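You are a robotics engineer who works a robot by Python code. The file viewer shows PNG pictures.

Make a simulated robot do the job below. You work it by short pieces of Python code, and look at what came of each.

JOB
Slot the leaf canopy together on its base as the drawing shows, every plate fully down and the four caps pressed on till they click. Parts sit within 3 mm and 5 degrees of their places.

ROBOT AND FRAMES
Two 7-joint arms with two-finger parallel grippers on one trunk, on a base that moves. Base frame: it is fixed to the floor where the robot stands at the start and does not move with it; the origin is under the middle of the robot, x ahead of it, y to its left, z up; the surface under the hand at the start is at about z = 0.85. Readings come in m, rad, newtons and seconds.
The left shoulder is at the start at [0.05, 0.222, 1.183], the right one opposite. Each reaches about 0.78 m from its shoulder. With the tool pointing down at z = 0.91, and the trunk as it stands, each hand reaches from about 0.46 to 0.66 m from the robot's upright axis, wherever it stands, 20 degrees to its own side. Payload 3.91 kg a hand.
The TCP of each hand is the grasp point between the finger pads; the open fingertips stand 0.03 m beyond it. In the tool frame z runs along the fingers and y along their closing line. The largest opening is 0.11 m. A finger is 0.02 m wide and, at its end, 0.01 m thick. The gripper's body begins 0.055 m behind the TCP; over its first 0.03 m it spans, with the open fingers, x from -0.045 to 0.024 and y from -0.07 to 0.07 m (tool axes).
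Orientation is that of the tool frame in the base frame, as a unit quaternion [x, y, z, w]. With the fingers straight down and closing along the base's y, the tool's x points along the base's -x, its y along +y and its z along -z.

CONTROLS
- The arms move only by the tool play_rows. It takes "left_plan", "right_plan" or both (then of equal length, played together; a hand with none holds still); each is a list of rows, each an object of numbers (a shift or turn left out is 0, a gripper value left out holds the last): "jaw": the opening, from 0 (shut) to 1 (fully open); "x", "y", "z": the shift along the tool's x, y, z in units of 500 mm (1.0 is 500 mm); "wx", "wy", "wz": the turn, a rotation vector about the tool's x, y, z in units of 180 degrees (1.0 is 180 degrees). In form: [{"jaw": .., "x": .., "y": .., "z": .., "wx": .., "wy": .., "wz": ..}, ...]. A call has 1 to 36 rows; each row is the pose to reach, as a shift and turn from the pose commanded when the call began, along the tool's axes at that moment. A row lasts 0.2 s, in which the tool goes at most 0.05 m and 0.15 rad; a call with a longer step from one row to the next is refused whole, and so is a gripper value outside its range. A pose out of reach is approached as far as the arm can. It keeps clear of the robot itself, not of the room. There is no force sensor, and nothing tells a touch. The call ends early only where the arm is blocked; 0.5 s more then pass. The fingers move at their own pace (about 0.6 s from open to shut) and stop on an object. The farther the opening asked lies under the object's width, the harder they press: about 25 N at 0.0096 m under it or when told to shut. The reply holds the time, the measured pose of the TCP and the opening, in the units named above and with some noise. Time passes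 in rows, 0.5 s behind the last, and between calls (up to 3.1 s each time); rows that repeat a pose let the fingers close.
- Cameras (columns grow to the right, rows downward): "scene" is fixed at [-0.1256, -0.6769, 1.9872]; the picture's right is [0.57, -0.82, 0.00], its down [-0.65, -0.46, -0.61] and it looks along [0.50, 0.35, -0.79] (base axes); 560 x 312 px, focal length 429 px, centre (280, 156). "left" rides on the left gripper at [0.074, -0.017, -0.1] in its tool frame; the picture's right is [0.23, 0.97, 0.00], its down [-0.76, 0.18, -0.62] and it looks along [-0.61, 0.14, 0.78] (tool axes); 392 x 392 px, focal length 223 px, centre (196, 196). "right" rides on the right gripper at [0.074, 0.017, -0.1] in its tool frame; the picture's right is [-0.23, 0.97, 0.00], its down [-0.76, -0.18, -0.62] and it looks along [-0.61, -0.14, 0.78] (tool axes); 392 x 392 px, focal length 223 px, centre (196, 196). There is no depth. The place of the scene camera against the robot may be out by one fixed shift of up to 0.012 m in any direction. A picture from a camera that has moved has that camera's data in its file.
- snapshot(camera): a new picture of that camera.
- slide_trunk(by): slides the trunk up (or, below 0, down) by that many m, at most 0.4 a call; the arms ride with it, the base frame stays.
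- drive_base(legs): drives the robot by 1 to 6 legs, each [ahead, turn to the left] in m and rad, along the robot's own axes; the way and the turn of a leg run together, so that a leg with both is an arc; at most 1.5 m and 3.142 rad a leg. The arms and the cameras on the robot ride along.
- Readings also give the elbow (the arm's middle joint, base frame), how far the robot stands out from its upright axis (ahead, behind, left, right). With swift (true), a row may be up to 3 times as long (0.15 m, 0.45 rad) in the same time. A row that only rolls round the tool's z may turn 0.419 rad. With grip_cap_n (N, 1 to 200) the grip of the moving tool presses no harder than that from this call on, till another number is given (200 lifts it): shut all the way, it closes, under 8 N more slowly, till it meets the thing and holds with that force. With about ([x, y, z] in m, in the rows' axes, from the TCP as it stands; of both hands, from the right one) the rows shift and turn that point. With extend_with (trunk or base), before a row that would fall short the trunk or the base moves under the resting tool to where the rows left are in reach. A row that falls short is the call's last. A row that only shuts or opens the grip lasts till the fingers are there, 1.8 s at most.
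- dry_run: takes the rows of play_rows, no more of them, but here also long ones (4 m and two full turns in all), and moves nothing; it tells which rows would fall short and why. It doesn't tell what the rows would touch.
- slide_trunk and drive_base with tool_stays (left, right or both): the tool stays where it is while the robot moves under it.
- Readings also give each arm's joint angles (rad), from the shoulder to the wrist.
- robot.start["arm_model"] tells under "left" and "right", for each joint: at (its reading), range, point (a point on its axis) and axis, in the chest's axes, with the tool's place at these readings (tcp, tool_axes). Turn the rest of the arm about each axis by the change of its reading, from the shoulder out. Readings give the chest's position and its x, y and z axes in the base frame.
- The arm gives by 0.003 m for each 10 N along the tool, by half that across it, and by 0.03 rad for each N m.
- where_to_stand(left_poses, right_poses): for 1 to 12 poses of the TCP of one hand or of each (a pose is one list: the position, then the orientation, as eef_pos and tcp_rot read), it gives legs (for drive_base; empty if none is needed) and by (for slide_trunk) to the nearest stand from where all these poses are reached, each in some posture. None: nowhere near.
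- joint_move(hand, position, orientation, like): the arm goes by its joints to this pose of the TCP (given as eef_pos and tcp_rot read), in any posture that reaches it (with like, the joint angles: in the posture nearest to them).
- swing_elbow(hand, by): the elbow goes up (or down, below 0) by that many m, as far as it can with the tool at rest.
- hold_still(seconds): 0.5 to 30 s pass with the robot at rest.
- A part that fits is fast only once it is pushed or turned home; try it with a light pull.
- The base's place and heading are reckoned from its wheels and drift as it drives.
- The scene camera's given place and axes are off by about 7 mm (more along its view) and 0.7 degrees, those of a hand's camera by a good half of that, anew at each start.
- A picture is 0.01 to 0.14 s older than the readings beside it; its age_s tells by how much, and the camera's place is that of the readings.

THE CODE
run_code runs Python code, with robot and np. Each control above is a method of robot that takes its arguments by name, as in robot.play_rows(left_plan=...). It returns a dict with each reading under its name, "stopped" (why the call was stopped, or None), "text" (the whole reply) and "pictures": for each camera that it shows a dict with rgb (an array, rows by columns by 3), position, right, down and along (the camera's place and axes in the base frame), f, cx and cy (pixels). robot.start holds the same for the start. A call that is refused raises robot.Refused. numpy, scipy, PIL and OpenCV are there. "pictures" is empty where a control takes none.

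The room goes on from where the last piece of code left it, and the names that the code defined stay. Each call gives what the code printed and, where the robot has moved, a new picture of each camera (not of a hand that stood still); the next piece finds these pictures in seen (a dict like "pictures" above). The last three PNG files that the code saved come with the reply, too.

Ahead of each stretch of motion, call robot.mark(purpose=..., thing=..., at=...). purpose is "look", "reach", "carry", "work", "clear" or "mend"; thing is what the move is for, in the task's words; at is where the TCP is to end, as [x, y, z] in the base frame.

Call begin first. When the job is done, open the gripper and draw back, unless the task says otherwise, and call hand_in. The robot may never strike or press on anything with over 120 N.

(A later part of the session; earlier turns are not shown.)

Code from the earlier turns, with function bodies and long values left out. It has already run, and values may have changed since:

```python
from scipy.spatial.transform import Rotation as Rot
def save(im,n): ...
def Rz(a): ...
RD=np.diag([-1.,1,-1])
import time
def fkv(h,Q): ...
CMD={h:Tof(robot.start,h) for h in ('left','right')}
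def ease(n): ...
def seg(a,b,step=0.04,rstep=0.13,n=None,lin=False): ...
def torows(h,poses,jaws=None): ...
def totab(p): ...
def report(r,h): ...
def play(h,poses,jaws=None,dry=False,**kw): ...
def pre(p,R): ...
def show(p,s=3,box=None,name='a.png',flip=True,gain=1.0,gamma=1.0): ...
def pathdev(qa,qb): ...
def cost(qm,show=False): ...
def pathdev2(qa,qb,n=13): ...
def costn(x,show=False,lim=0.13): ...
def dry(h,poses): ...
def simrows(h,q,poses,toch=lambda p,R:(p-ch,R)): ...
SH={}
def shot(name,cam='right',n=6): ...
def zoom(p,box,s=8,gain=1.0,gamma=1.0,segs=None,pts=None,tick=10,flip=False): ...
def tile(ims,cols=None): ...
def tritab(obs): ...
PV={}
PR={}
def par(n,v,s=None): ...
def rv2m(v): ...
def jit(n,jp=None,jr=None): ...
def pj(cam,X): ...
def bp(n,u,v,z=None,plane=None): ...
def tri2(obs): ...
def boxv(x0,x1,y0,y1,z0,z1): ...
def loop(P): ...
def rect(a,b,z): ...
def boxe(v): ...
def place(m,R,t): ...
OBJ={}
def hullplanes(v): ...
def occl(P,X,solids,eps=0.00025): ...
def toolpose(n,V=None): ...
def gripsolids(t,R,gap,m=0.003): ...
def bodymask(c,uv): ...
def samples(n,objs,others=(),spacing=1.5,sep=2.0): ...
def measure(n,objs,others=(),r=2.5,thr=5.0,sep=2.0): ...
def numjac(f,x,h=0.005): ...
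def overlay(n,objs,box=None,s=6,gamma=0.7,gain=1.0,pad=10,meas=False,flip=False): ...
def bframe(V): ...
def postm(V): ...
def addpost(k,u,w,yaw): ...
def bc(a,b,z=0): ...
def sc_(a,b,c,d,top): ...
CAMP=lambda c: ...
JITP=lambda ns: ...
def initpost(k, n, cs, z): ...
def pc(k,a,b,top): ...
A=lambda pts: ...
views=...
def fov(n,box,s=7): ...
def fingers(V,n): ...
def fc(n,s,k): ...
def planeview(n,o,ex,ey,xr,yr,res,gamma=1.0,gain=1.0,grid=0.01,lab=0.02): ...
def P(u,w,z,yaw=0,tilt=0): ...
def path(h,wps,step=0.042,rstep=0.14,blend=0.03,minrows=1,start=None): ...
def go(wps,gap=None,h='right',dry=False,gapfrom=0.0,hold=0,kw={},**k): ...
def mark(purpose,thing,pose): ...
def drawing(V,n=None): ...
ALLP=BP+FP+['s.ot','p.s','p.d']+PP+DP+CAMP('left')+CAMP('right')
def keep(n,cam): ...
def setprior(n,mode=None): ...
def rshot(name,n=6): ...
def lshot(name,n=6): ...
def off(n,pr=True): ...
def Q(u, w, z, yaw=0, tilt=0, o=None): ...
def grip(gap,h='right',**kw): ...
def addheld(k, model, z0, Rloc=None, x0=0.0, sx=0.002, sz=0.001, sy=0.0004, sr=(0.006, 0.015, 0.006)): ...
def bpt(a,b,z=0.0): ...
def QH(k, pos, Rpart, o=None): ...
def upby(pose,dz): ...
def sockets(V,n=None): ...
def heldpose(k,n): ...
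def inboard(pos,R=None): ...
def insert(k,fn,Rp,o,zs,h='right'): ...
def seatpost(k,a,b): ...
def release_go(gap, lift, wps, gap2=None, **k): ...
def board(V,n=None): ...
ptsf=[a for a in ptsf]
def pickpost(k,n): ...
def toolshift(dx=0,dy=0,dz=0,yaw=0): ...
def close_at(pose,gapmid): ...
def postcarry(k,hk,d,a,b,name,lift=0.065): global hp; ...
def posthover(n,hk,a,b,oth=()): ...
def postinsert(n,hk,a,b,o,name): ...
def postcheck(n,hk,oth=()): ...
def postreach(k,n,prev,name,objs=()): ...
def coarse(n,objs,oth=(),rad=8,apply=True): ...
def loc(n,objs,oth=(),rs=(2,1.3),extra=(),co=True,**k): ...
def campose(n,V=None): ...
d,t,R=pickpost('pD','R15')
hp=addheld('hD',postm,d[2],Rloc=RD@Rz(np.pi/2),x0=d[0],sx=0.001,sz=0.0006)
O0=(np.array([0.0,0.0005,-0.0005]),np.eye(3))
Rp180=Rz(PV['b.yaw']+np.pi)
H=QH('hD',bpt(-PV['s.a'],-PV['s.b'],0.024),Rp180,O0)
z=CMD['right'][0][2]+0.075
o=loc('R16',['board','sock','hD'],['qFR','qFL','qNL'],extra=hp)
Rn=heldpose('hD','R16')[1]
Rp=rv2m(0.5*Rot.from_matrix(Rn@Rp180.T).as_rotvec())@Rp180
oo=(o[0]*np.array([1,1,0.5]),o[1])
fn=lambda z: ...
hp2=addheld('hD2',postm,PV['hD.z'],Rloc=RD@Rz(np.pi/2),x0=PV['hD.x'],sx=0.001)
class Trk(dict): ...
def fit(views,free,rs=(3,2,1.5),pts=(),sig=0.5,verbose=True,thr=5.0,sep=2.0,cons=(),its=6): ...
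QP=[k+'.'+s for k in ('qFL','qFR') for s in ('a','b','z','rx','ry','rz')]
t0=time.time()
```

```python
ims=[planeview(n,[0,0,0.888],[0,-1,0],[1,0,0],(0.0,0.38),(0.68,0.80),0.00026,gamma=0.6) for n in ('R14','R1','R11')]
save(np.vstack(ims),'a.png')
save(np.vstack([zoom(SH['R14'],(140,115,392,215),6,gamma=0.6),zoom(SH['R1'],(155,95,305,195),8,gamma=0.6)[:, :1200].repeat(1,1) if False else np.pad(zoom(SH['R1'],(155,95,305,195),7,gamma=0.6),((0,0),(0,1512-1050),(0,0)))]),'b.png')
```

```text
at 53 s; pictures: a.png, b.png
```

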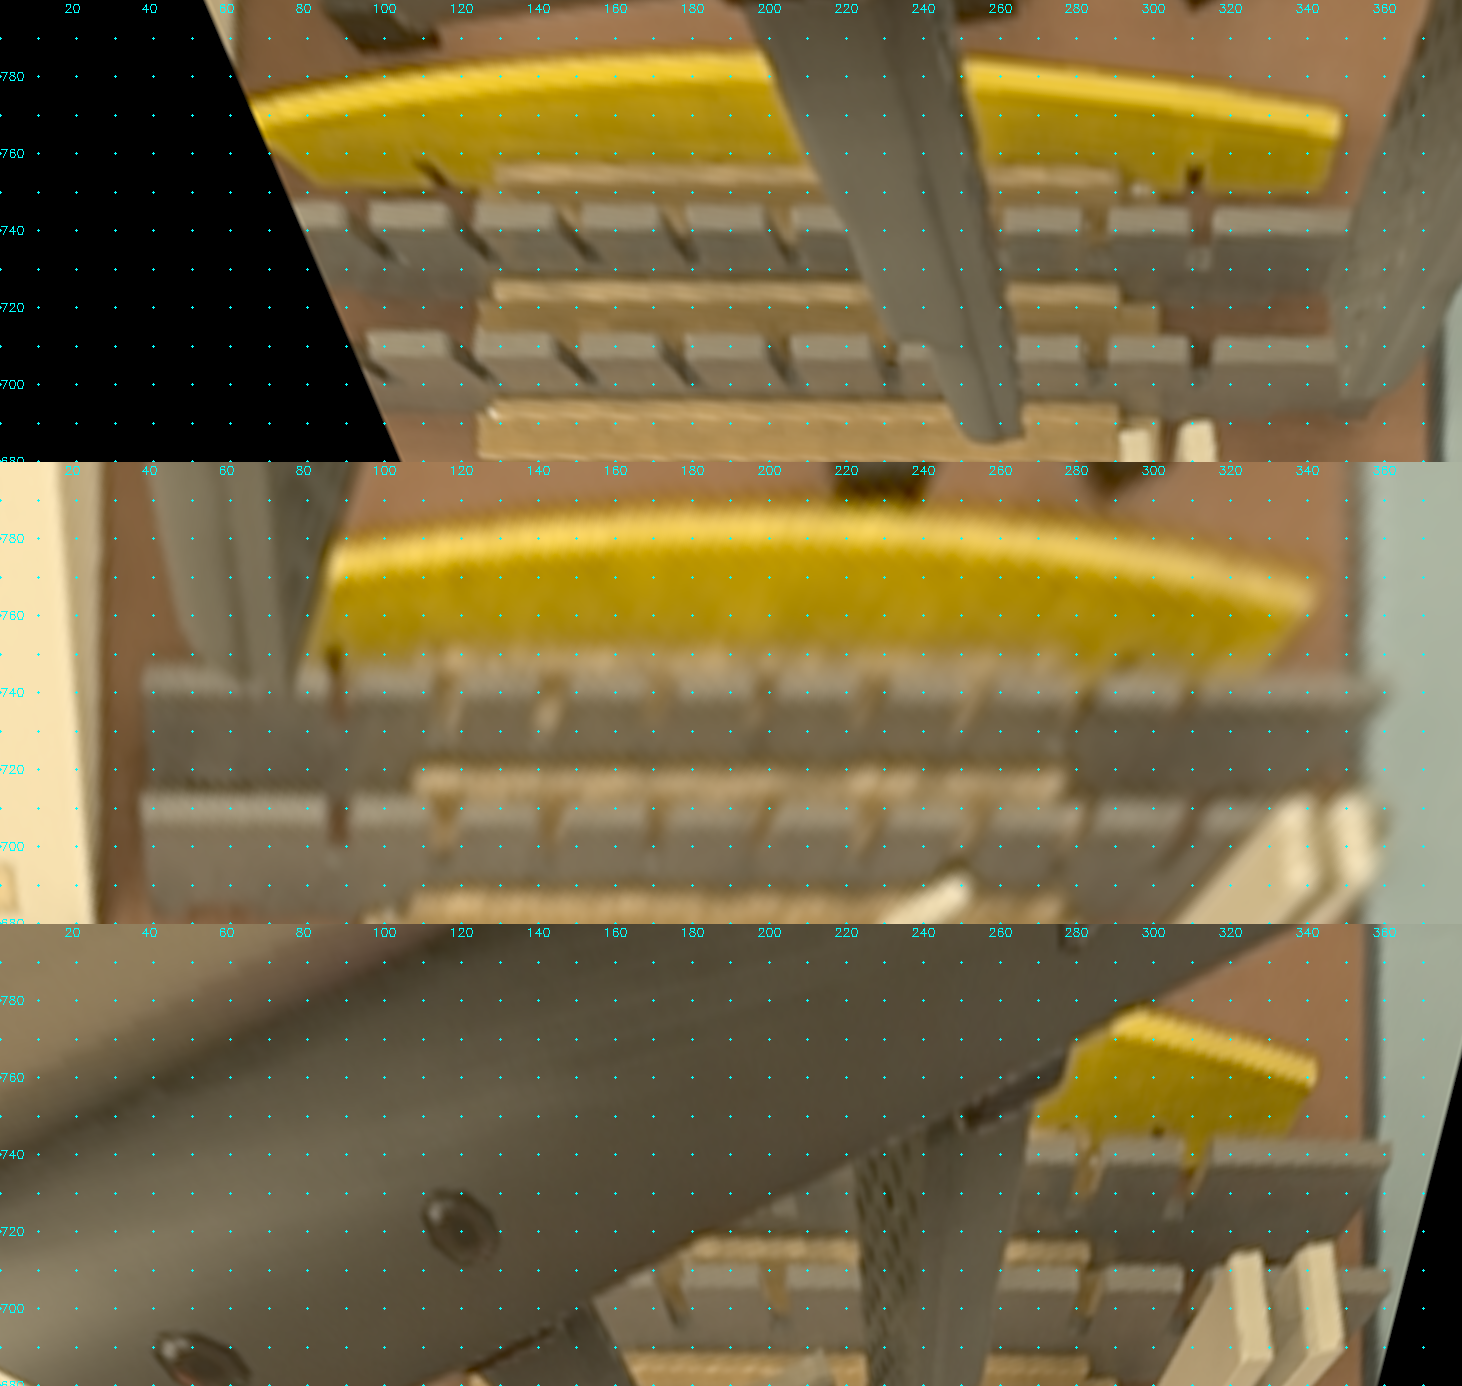

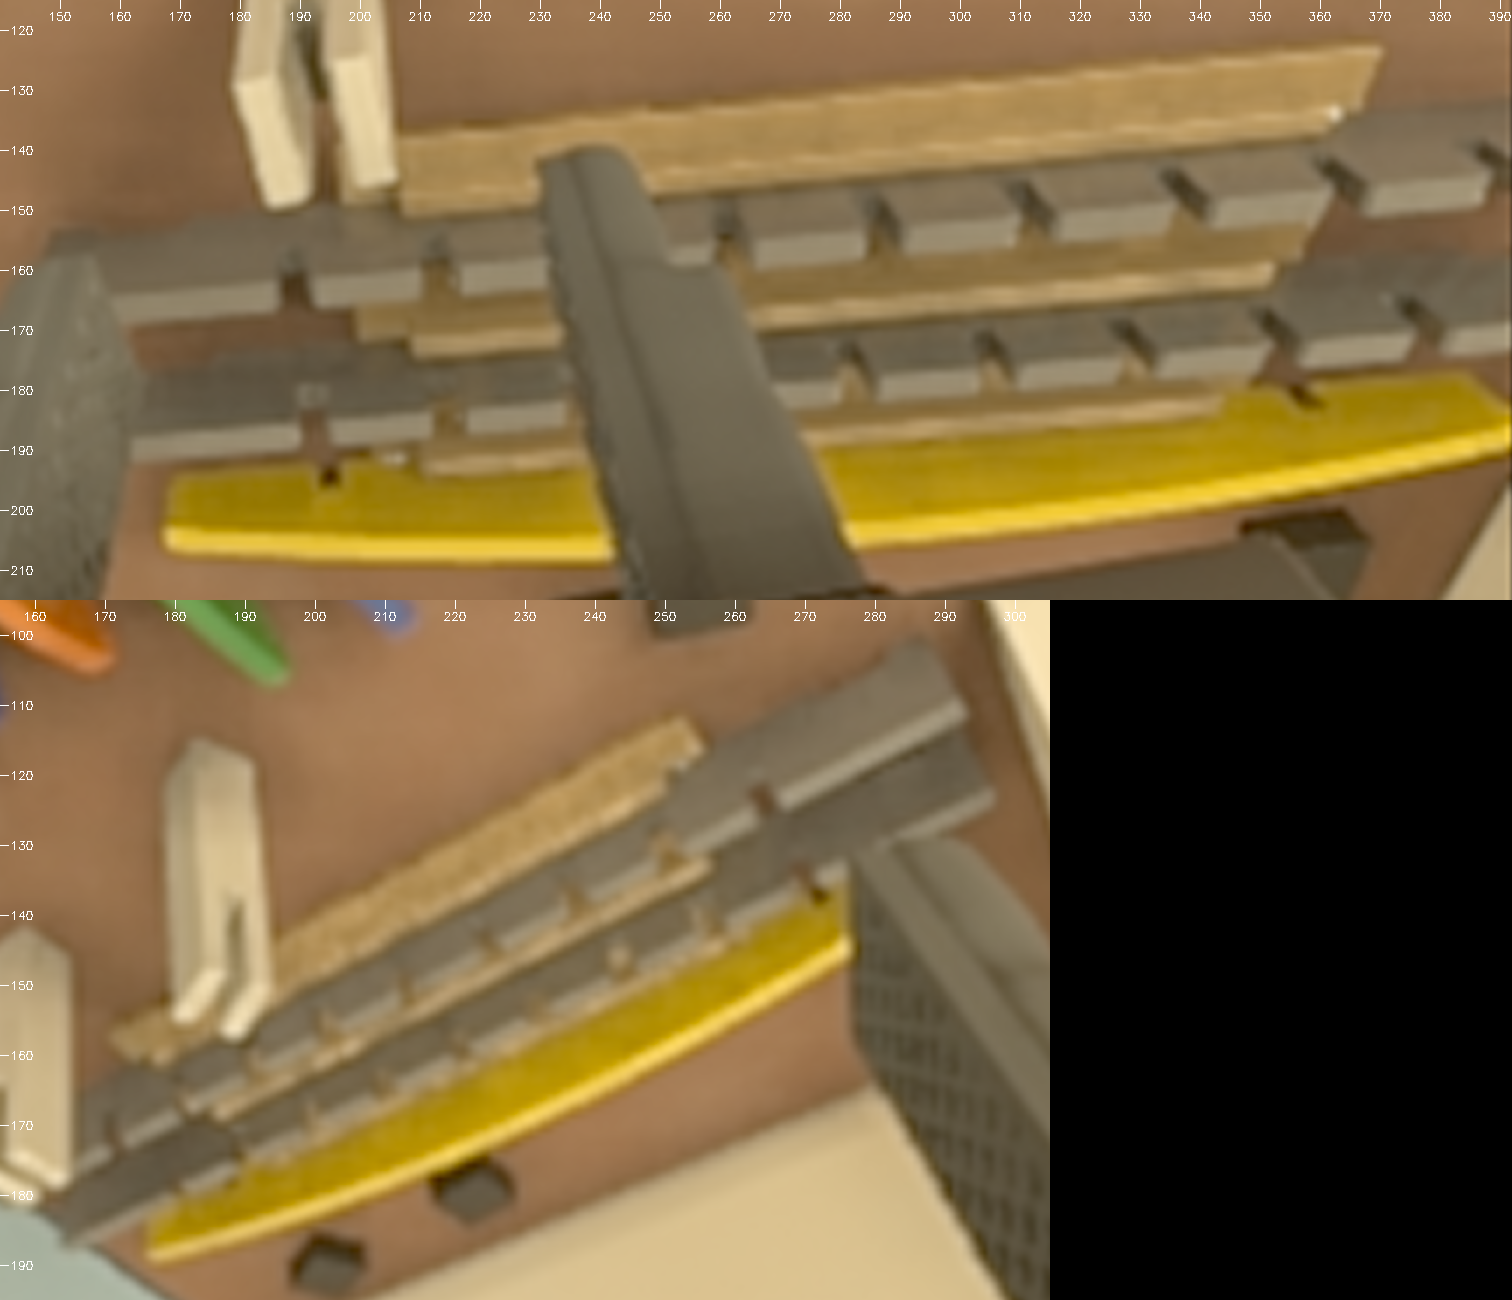

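```python
def extrude(prof,ht,strips,sharp=None):
    # prof: (s,z) loop; plate frame: x across the thickness, y along, z up
    prof=np.asarray(prof,float); f=lambda x:np.stack([np.full(len(prof),x),prof[:,0],prof[:,1]],1)
    A_,B_=f(-ht),f(ht); C=np.stack([A_,B_],1)
    if sharp is not None: C=C[sharp]
    So=[np.array([[x,s,z] for x in (-ht,ht) for s,z in st]) for st in strips]
    return np.concatenate([loop(A_),loop(B_),C]),So
def R4_(a,b,z0,z1): return [(a,z0),(b,z0),(b,z1),(a,z1)]
par('pitch',0.0279,0.0003)
for k,v,s in (('L',0.1625,0.002),('H',0.030,0.001),('t',0.0029,0.0004),('s',0.0031,0.0005),('d',0.014,0.002),('nb',0.1437,0.001),('nw',0.0097,0.001),('nd',0.005,0.002)): par('r.'+k,v,s)
def railm(V):
    L,H,t,s,d,nb,nw,nd=[V['r.'+k] for k in ('L','H','t','s','d','nb','nw','nd')]; p=V['pitch']
    pr=[(-L,0),(-nb-nw,0),(-nb-nw,nd),(-nb+nw,nd),(-nb+nw,0),(nb-nw,0),(nb-nw,nd),(nb+nw,nd),(nb+nw,0),(L,0),(L,H)]
    for k in range(4,-5,-1): pr+=[(k*p+s,H),(k*p+s,H-d),(k*p-s,H-d),(k*p-s,H)]
    pr+=[(-L,H)]
    st=[R4_(-L,L,nd,H-d),R4_(-nb+nw,nb-nw,0,H-d),R4_(-L,-nb-nw,0,H-d),R4_(nb+nw,L,0,H-d),R4_(-L,-4*p-s,nd,H),R4_(4*p+s,L,nd,H)]+[R4_(k*p+s,(k+1)*p-s,0,H) for k in range(-4,4)]
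    return extrude(pr,t,st)
for k,v,s in (('L',0.149,0.002),('H',0.036,0.002),('He',0.0195,0.002),('t',0.0029,0.0004),('s',0.0031,0.0005),('d',0.012,0.002)): par('y.'+k,v,s)
def spinem(V):
    L,H,He,t,s,d=[V['y.'+k] for k in ('L','H','He','t','s','d')]; p=V['pitch']
    pr=[(-L,0)]
    for k in range(-4,5): pr+=[(k*p-s,0),(k*p-s,d),(k*p+s,d),(k*p+s,0)]
    pr+=[(L,0)]; n0=len(pr); top=[(x,H-(H-He)*(x/L)**2) for x in np.linspace(L,-L,17)]; pr+=top
    st=[top+[(-L,d),(L,d)],R4_(-L,-4*p-s,0,He),R4_(4*p+s,L,0,He)]+[R4_(k*p+s,(k+1)*p-s,0,He) for k in range(-4,4)]
    return extrude(pr,t,st,list(range(n0+1))+[len(pr)-1])
def addplate(k,model,u,w,z,yaw,st=0.01,sr=0.01):
    par(k+'.u',u,0.01);par(k+'.w',w,0.01);par(k+'.z',z,0.003);par(k+'.yaw',yaw,0.03);par(k+'.lean',0,st);par(k+'.roll',0,sr)
    OBJ[k]=lambda V,n=None:place(model(V),*platepose(k,V))
    return [k+'.'+a for a in ('u','w','z','yaw','lean','roll')]
def platepose(k,V=None):
    V=V or PV; return rv2m([0,0,V[k+'.yaw']])@rv2m([V[k+'.roll'],V[k+'.lean'],0]),np.array([V[k+'.u'],V[k+'.w'],V[k+'.z']])
RP1=addplate('r1',railm,0.7075,-0.1995,0.8555,-0.0076,0.03,0.001)+addplate('r2',railm,0.7405,-0.1995,0.8555,-0.0076,0.03,0.001)+addplate('sp',spinem,0.7735,-0.1995,0.8555,-0.0076,0.03,0.001)
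def rack2(V,n=None):
    So=[boxv(u-0.009,u+0.009,-0.286,-0.114,0.85,0.8685) for u in (0.7075,0.7405,0.7735)]+[boxv(0.69,0.79,-0.29,-0.108,0.85,0.8555)]
    return np.zeros((0,2,3)),So
OBJ['rack2']=rack2
save(np.vstack([overlay('R14',['r1','r2','sp','rack2','pD'],(140,115,392,215),6,gamma=0.6),overlay('R11',['r1','r2','sp','rack2','pD','pC'],(0,150,252,250),6,gamma=0.6)]),'a.png')
```

```text
at 53 s; pictures: a.png
```

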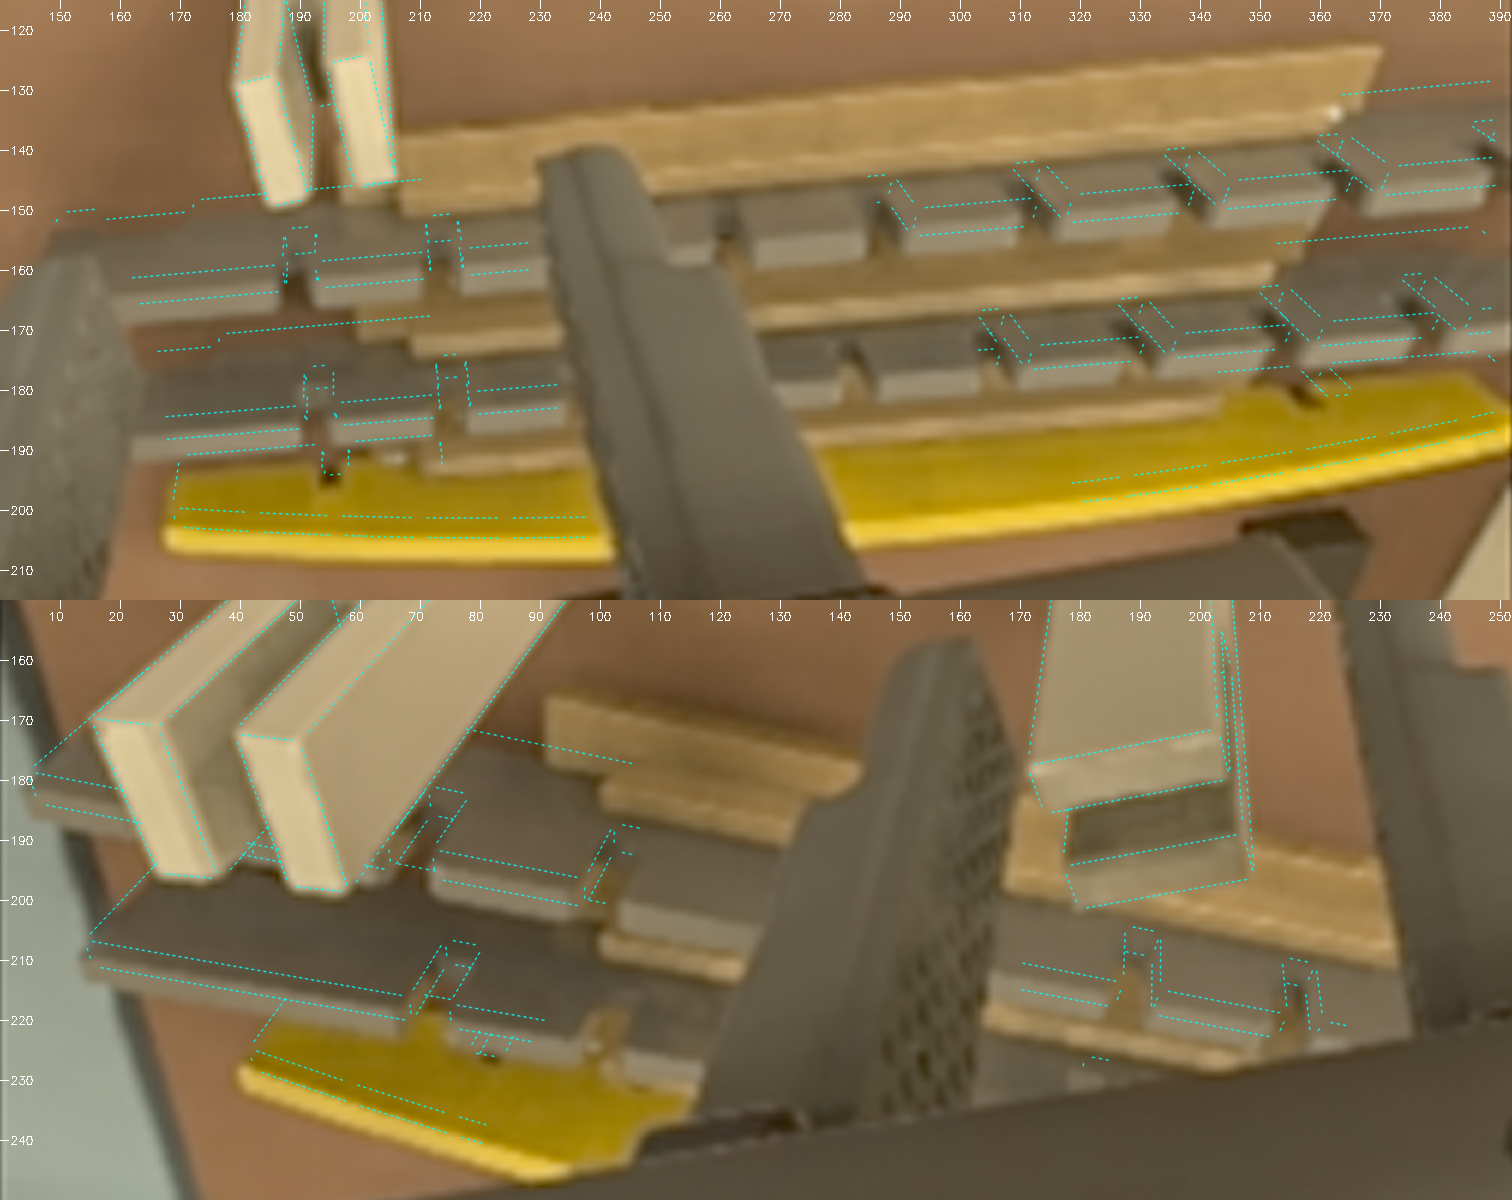

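```python
for k,du in (('r1',0.0035),('r2',0.0035),('sp',0.006)): PV[k+'.u']+=du; PV[k+'.w']-=0.0005
def rack2(V,n=None):
    So=[boxv(u-0.009,u+0.009,-0.286,-0.114,0.85,0.8685) for u in (0.711,0.7445,0.778)]+[boxv(0.693,0.795,-0.29,-0.108,0.85,0.8555)]
    return np.zeros((0,2,3)),So
OBJ['rack2']=rack2
vv={n:(['r1','r2','sp'],['rack2']+o_) for n,o_ in (('R14',['pD']),('R15',['pD']),('R11',['pD','pC']),('R1',['pD','pC']),('R0',['pD','pC']),('R2',[]))}
RS=['r.L','r.H','r.t','r.s','r.d','pitch','y.L','y.H','y.He','y.t']
fit(vv,RP1,rs=(2,1.5),thr=3)
fit(vv,RP1+RS,rs=(1.5,1.2),thr=3)
save(np.vstack([overlay('R14',['r1','r2','sp','rack2','pD'],(140,115,392,215),6,gamma=0.6),overlay('R11',['r1','r2','sp','rack2','pD','pC'],(0,150,252,250),6,gamma=0.6)]),'a.png')
```

```text
R14/r1 n=285 med=0.25; R14/r2 n=267 med=0.22; R14/sp n=218 med=0.22; R15/r1 n=201 med=0.22; R15/r2 n=35 med=0.20; R11/r1 n=173 med=0.29; R11/r2 n=138 med=0.27; R11/sp n=61 med=0.35; R1/r1 n=171 med=0.24; R1/r2 n=77 med=0.26; R1/sp n=7 med=0.42; R0/r1 n=64 med=0.43; R0/r2 n=35 med=0.56; R0/sp n=13 med=0.40; R2/r1 n=171 med=0.21; R2/r2 n=154 med=0.15; R2/sp n=80 med=0.27
r1.u=712.08(0.22), r1.w=-200.87(0.08), r1.z=855.01(0.13), r1.yaw=-7.55(0.86), r1.lean=-17.85(7.95), r1.roll=-0.13(0.87), r2.u=746.13(0.27), r2.w=-201.13(0.11), r2.z=855.01(0.18), r2.yaw=-7.55(1.08), r2.lean=-25.32(9.26), r2.roll=-0.09(0.90), sp.u=778.69(0.27), sp.w=-201.75(0.20), sp.z=855.99(0.27), sp.yaw=-7.06(1.20), sp.lean=7.36(8.43), sp.roll=0.53(0.94)
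R14/r1 n=290 med=0.18; R14/r2 n=259 med=0.20; R14/sp n=215 med=0.13; R15/r1 n=198 med=0.26; R15/r2 n=32 med=0.19; R11/r1 n=178 med=0.18; R11/r2 n=136 med=0.17; R11/sp n=60 med=0.10; R1/r1 n=189 med=0.16; R1/r2 n=103 med=0.20; R1/sp n=37 med=0.14; R0/r1 n=63 med=0.27; R0/r2 n=34 med=0.27; R0/sp n=12 med=0.20; R2/r1 n=171 med=0.13; R2/r2 n=163 med=0.14; R2/sp n=101 med=0.07
r1.u=711.74(0.27), r1.w=-200.98(0.07), r1.z=855.19(0.38), r1.yaw=-6.91(0.85), r1.lean=9.24(10.71), r1.roll=0.21(0.86), r2.u=745.95(0.35), r2.w=-201.07(0.12), r2.z=855.24(0.39), r2.yaw=-6.95(1.06), r2.lean=-4.00(13.12), r2.roll=0.09(0.89), sp.u=780.17(0.38), sp.w=-201.42(0.23), sp.z=854.38(0.51), sp.yaw=-6.99(1.18), sp.lean=-0.51(17.58), sp.roll=0.35(0.95), r.L=163.85(0.19), r.H=29.29(0.40), r.t=3.19(0.05), r.s=3.21(0.06), r.d=13.64(0.25), pitch=27.95(0.03), y.L=150.27(0.37), y.H=36.18(0.74), y.He=19.98(0.45), y.t=3.41(0.10)
at 53 s; pictures: a.png
```

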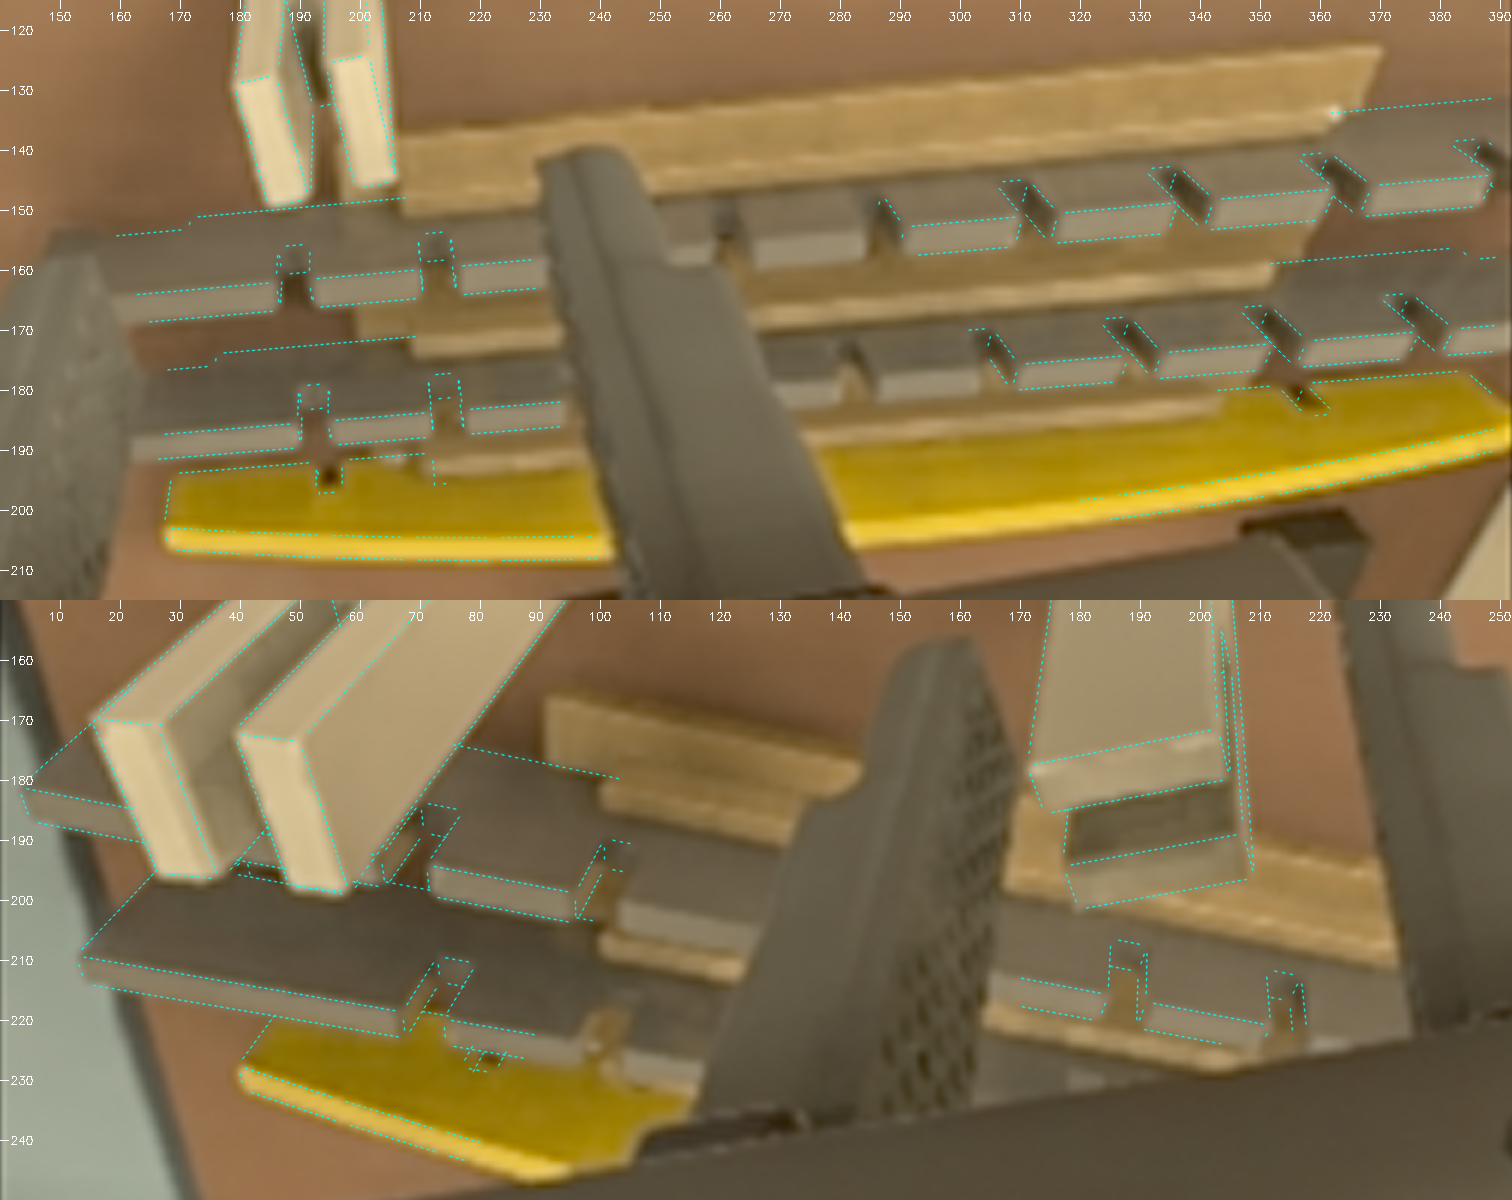

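```python
print(tri2([('R14',352,159),('R1',257,132)]),tri2([('R14',208.5,174.5),('R11',100,209)]))
def postface(n,k,sgn):
    R=Rz(PV[k+'.yaw']); o=np.array([PV[k+'.u'],PV[k+'.w'],PV['zt']])+R@np.array([0,sgn*0.009,0])
    return planeview(n,o,R[:,0],[0,0,1],(-0.014,0.014),(0.05,0.094),0.00007,gamma=0.8,grid=0.002,lab=0.004)
save(tile([postface('R15','pD',1),postface('R11','pD',1),postface('L1','pA',1)]),'a.png')
save(np.vstack([planeview(n,[PV['r1.u']-0.003,0,0],[-0.007,-1,0],[0,0,1],(0.02,0.38),(0.845,0.895),0.00024,gamma=0.5) for n in ('R14','R15','R11','R1','R2','L1')]),'b.png')
```

```text
(array([ 0.7399, -0.1099,  0.8627]), [[0.3, 0.8], [-0.3, -0.4]]) (array([ 0.7422, -0.2914,  0.8632]), [[0.0, 0.0], [-0.0, -0.0]])
at 53 s; pictures: a.png, b.png
```

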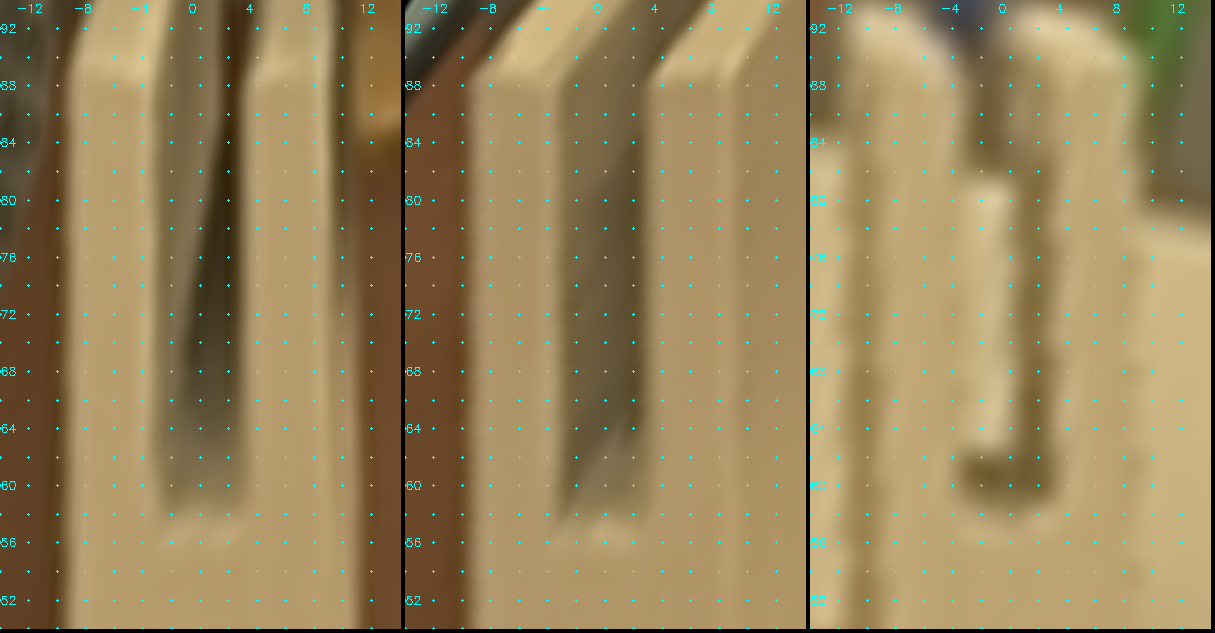

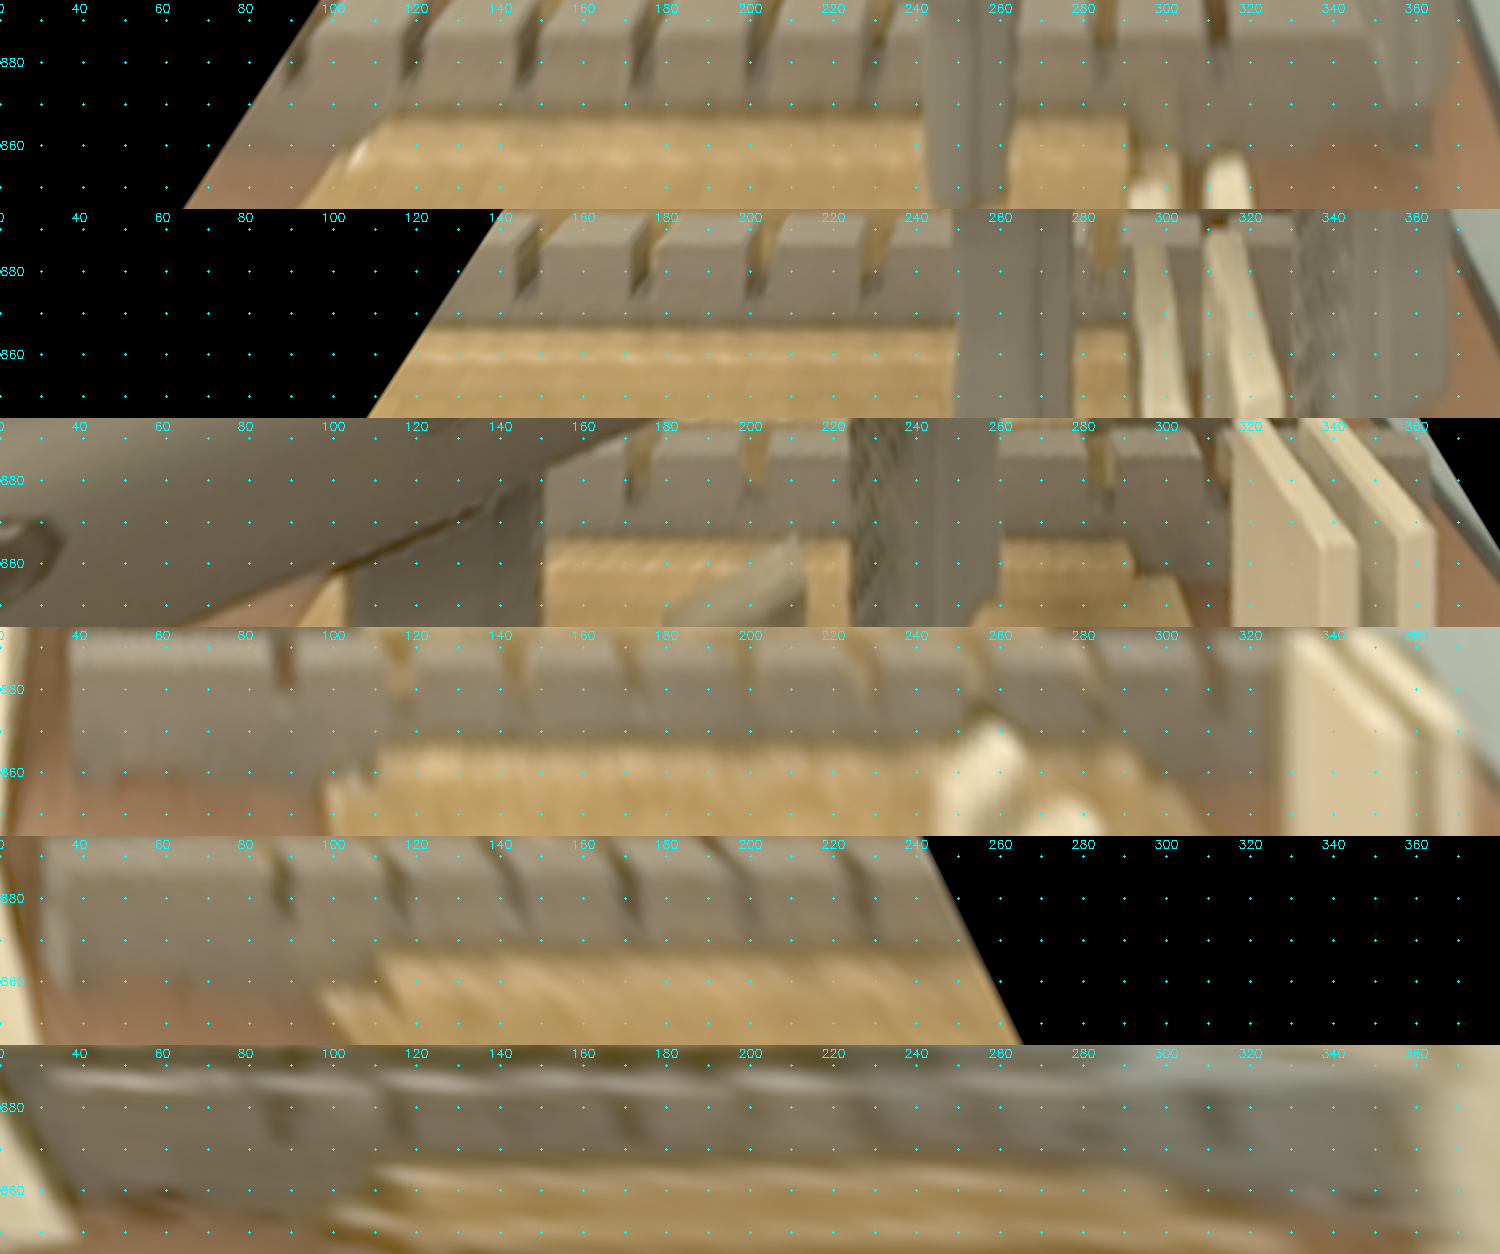

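```python
PV['p.c']=0.0003
mark('clear','fourth post',upby(CMD['right'],0.06)); grip(0.03)
go([upby(CMD['right'],0.06)],step=0.03)
rshot('R18',10); lshot('L7',10)
def QPs(*ks): return [k+'.'+s for k in ks for s in ('a','b','z','rx','ry','rz')]
loc('R18',['board','sock','draw','qFR','qNR'],['qFL','qNL'],extra=QPs('qNR'))
loc('L7',['board','sock','draw','qFR','qNR','qFL','qNL'],co=False)
save(overlay('R18',['board','sock','qFR','qNR','qFL','qNL'],(60,20,300,240),s=6),'a.png')
```

```text
t=54.2 stopped None | meas(tab) [0.5103 0.0459 0.9448] err mm [-0.99 -1.71 -0.47] rot err mrad [-1.7 -2.3  2.8] gap 0.0303 q [1.295, 1.436, -1.491, 2.328, 1.403, -1.454, 0.059] chest [0.1022, 0.0414, 1.1862]
t=55.3 stopped None | meas(tab) [0.5105 0.0456 1.0058] err mm [-0.77 -2.05  0.53] rot err mrad [-1.7 -2.3  2.8] gap 0.0303 q [1.408, 1.449, -1.36, 2.347, 1.585, -1.616, 0.056] chest [0.1022, 0.0414, 1.1862]
coarse [0. 0.]
R18/board n=117 med=0.11; R18/sock n=178 med=0.19; R18/draw n=264 med=0.12; R18/qFR n=140 med=0.24; R18/qNR n=117 med=0.25
qNR.a=0.49(0.31), qNR.b=-0.04(0.42), qNR.z=0.00(0.82), qNR.rx=-7.22(6.25), qNR.ry=-1.67(4.32), qNR.rz=5.37(11.00)
  jitter [ 0.23  0.19 -0.1   0.52  0.38 -0.09]
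R18 true minus cmd mm [-0.5  -1.56  0.87] mrad [-1.2 -2.7  3.5]
L7/board n=154 med=0.25; L7/sock n=93 med=0.18; L7/draw n=150 med=0.14; L7/qFR n=29 med=0.12; L7/qNR n=44 med=0.11; L7/qFL n=90 med=0.17; L7/qNL n=101 med=0.19

  jitter [-0.18  0.17 -0.17 -0.52  0.12 -0.28]
L7 true minus cmd mm [-0.73 -1.97 -1.13] mrad [-1.1 -1.2  0. ]
at 55 s; pictures: scene, right, a.png
```

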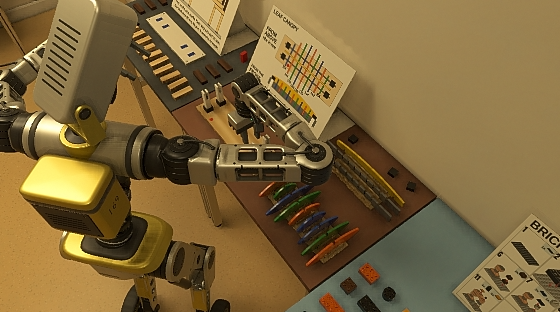

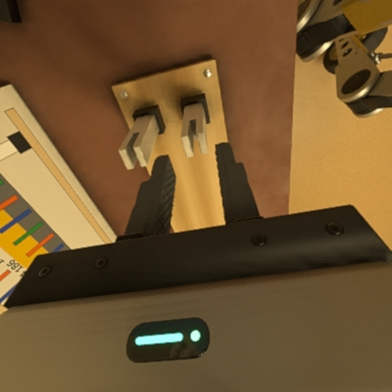

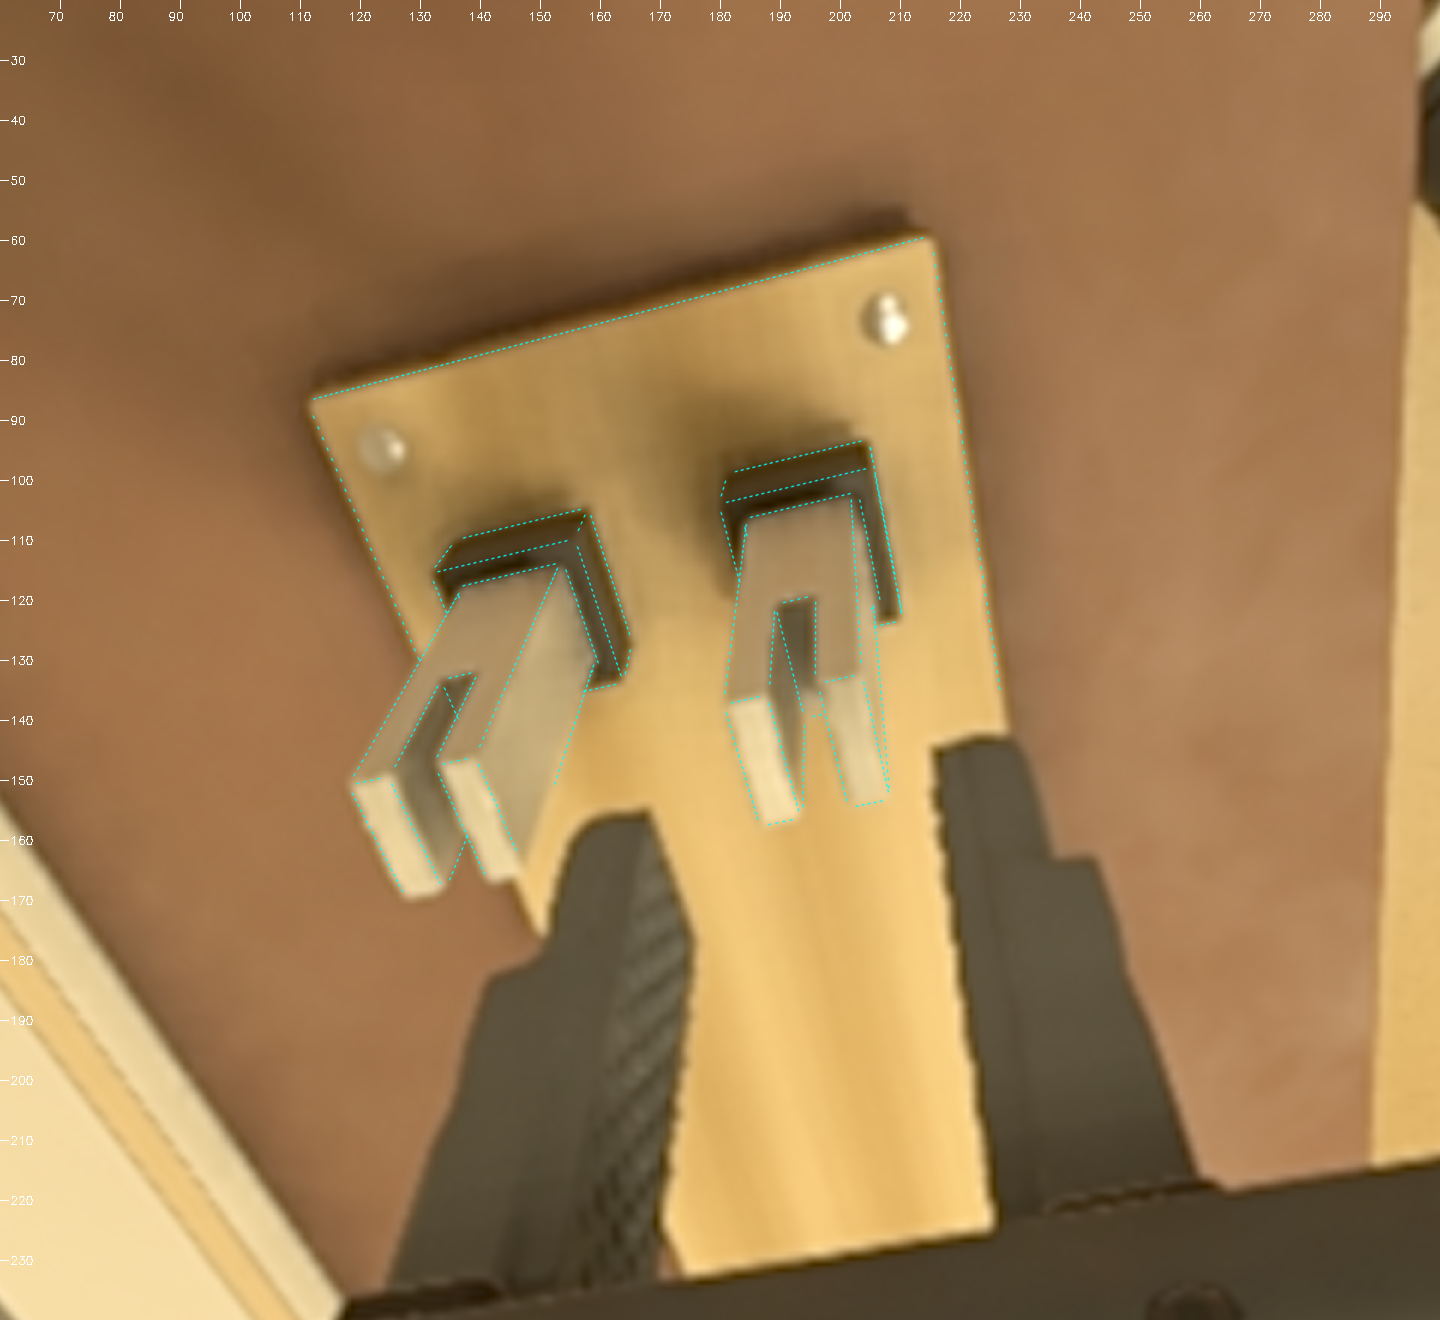

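```python
def rack2(V,n=None):
    So=[boxv(u-0.009,u+0.009,-0.291,-0.11,0.85,0.863) for u in (0.7117,0.746,0.780)]+[boxv(0.693,0.797,-0.297,-0.105,0.85,0.855)]
    return np.zeros((0,2,3)),So
OBJ['rack2']=rack2
O1_=(np.array([-0.0005,0.0013,-0.0005]),np.eye(3))
G=Q(PV['r1.u'],PV['r1.w'],0.8965,PV['r1.yaw']+np.pi/2,o=O1_)
mark('reach','first rail',G)
go([upby(G,0.075),G],gap=0.02,blend=0.035,step=0.038)
rshot('R19',10)
loc('R19',['r1','r2','sp'],['rack2'],thr=3)
def partintool(k,n):
    t,R=toolpose(n); Rp,tp=platepose(k); d=R.T@(tp-t); return d,R.T@Rp
d,Rl=partintool('r1','R19'); RL90=RD@Rz(-np.pi/2); print(d*1000,Rot.from_matrix(Rl@RL90.T).as_rotvec()*1000)
save(overlay('R19',['r1','r2','sp','rack2'],(0,0,392,250),s=4),'a.png')
```

```text
t=58.1 stopped None | meas(tab) [ 0.7127 -0.2014  0.8951] err mm [ 1.47 -1.68 -0.9 ] rot err mrad [-1.6  1.2  2.8] gap 0.0206 q [1.178, 1.676, -1.569, 1.382, 1.691, -1.197, -1.157] chest [0.1024, 0.0404, 1.1836]
coarse [ 0. -1.]
R19/r1 n=301 med=0.35; R19/r2 n=275 med=0.23; R19/sp n=287 med=0.45

  jitter [ 0.03  0.29  0.27  0.89 -0.71 -0.64]
R19 true minus cmd mm [ 1.42 -1.72 -0.8 ] mrad [-0.4  1.2  2.6]
[-0.4361  0.8758 40.0091] [-8.0452 -0.6472  2.6428]
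at 58 s; pictures: scene, right, a.png
```

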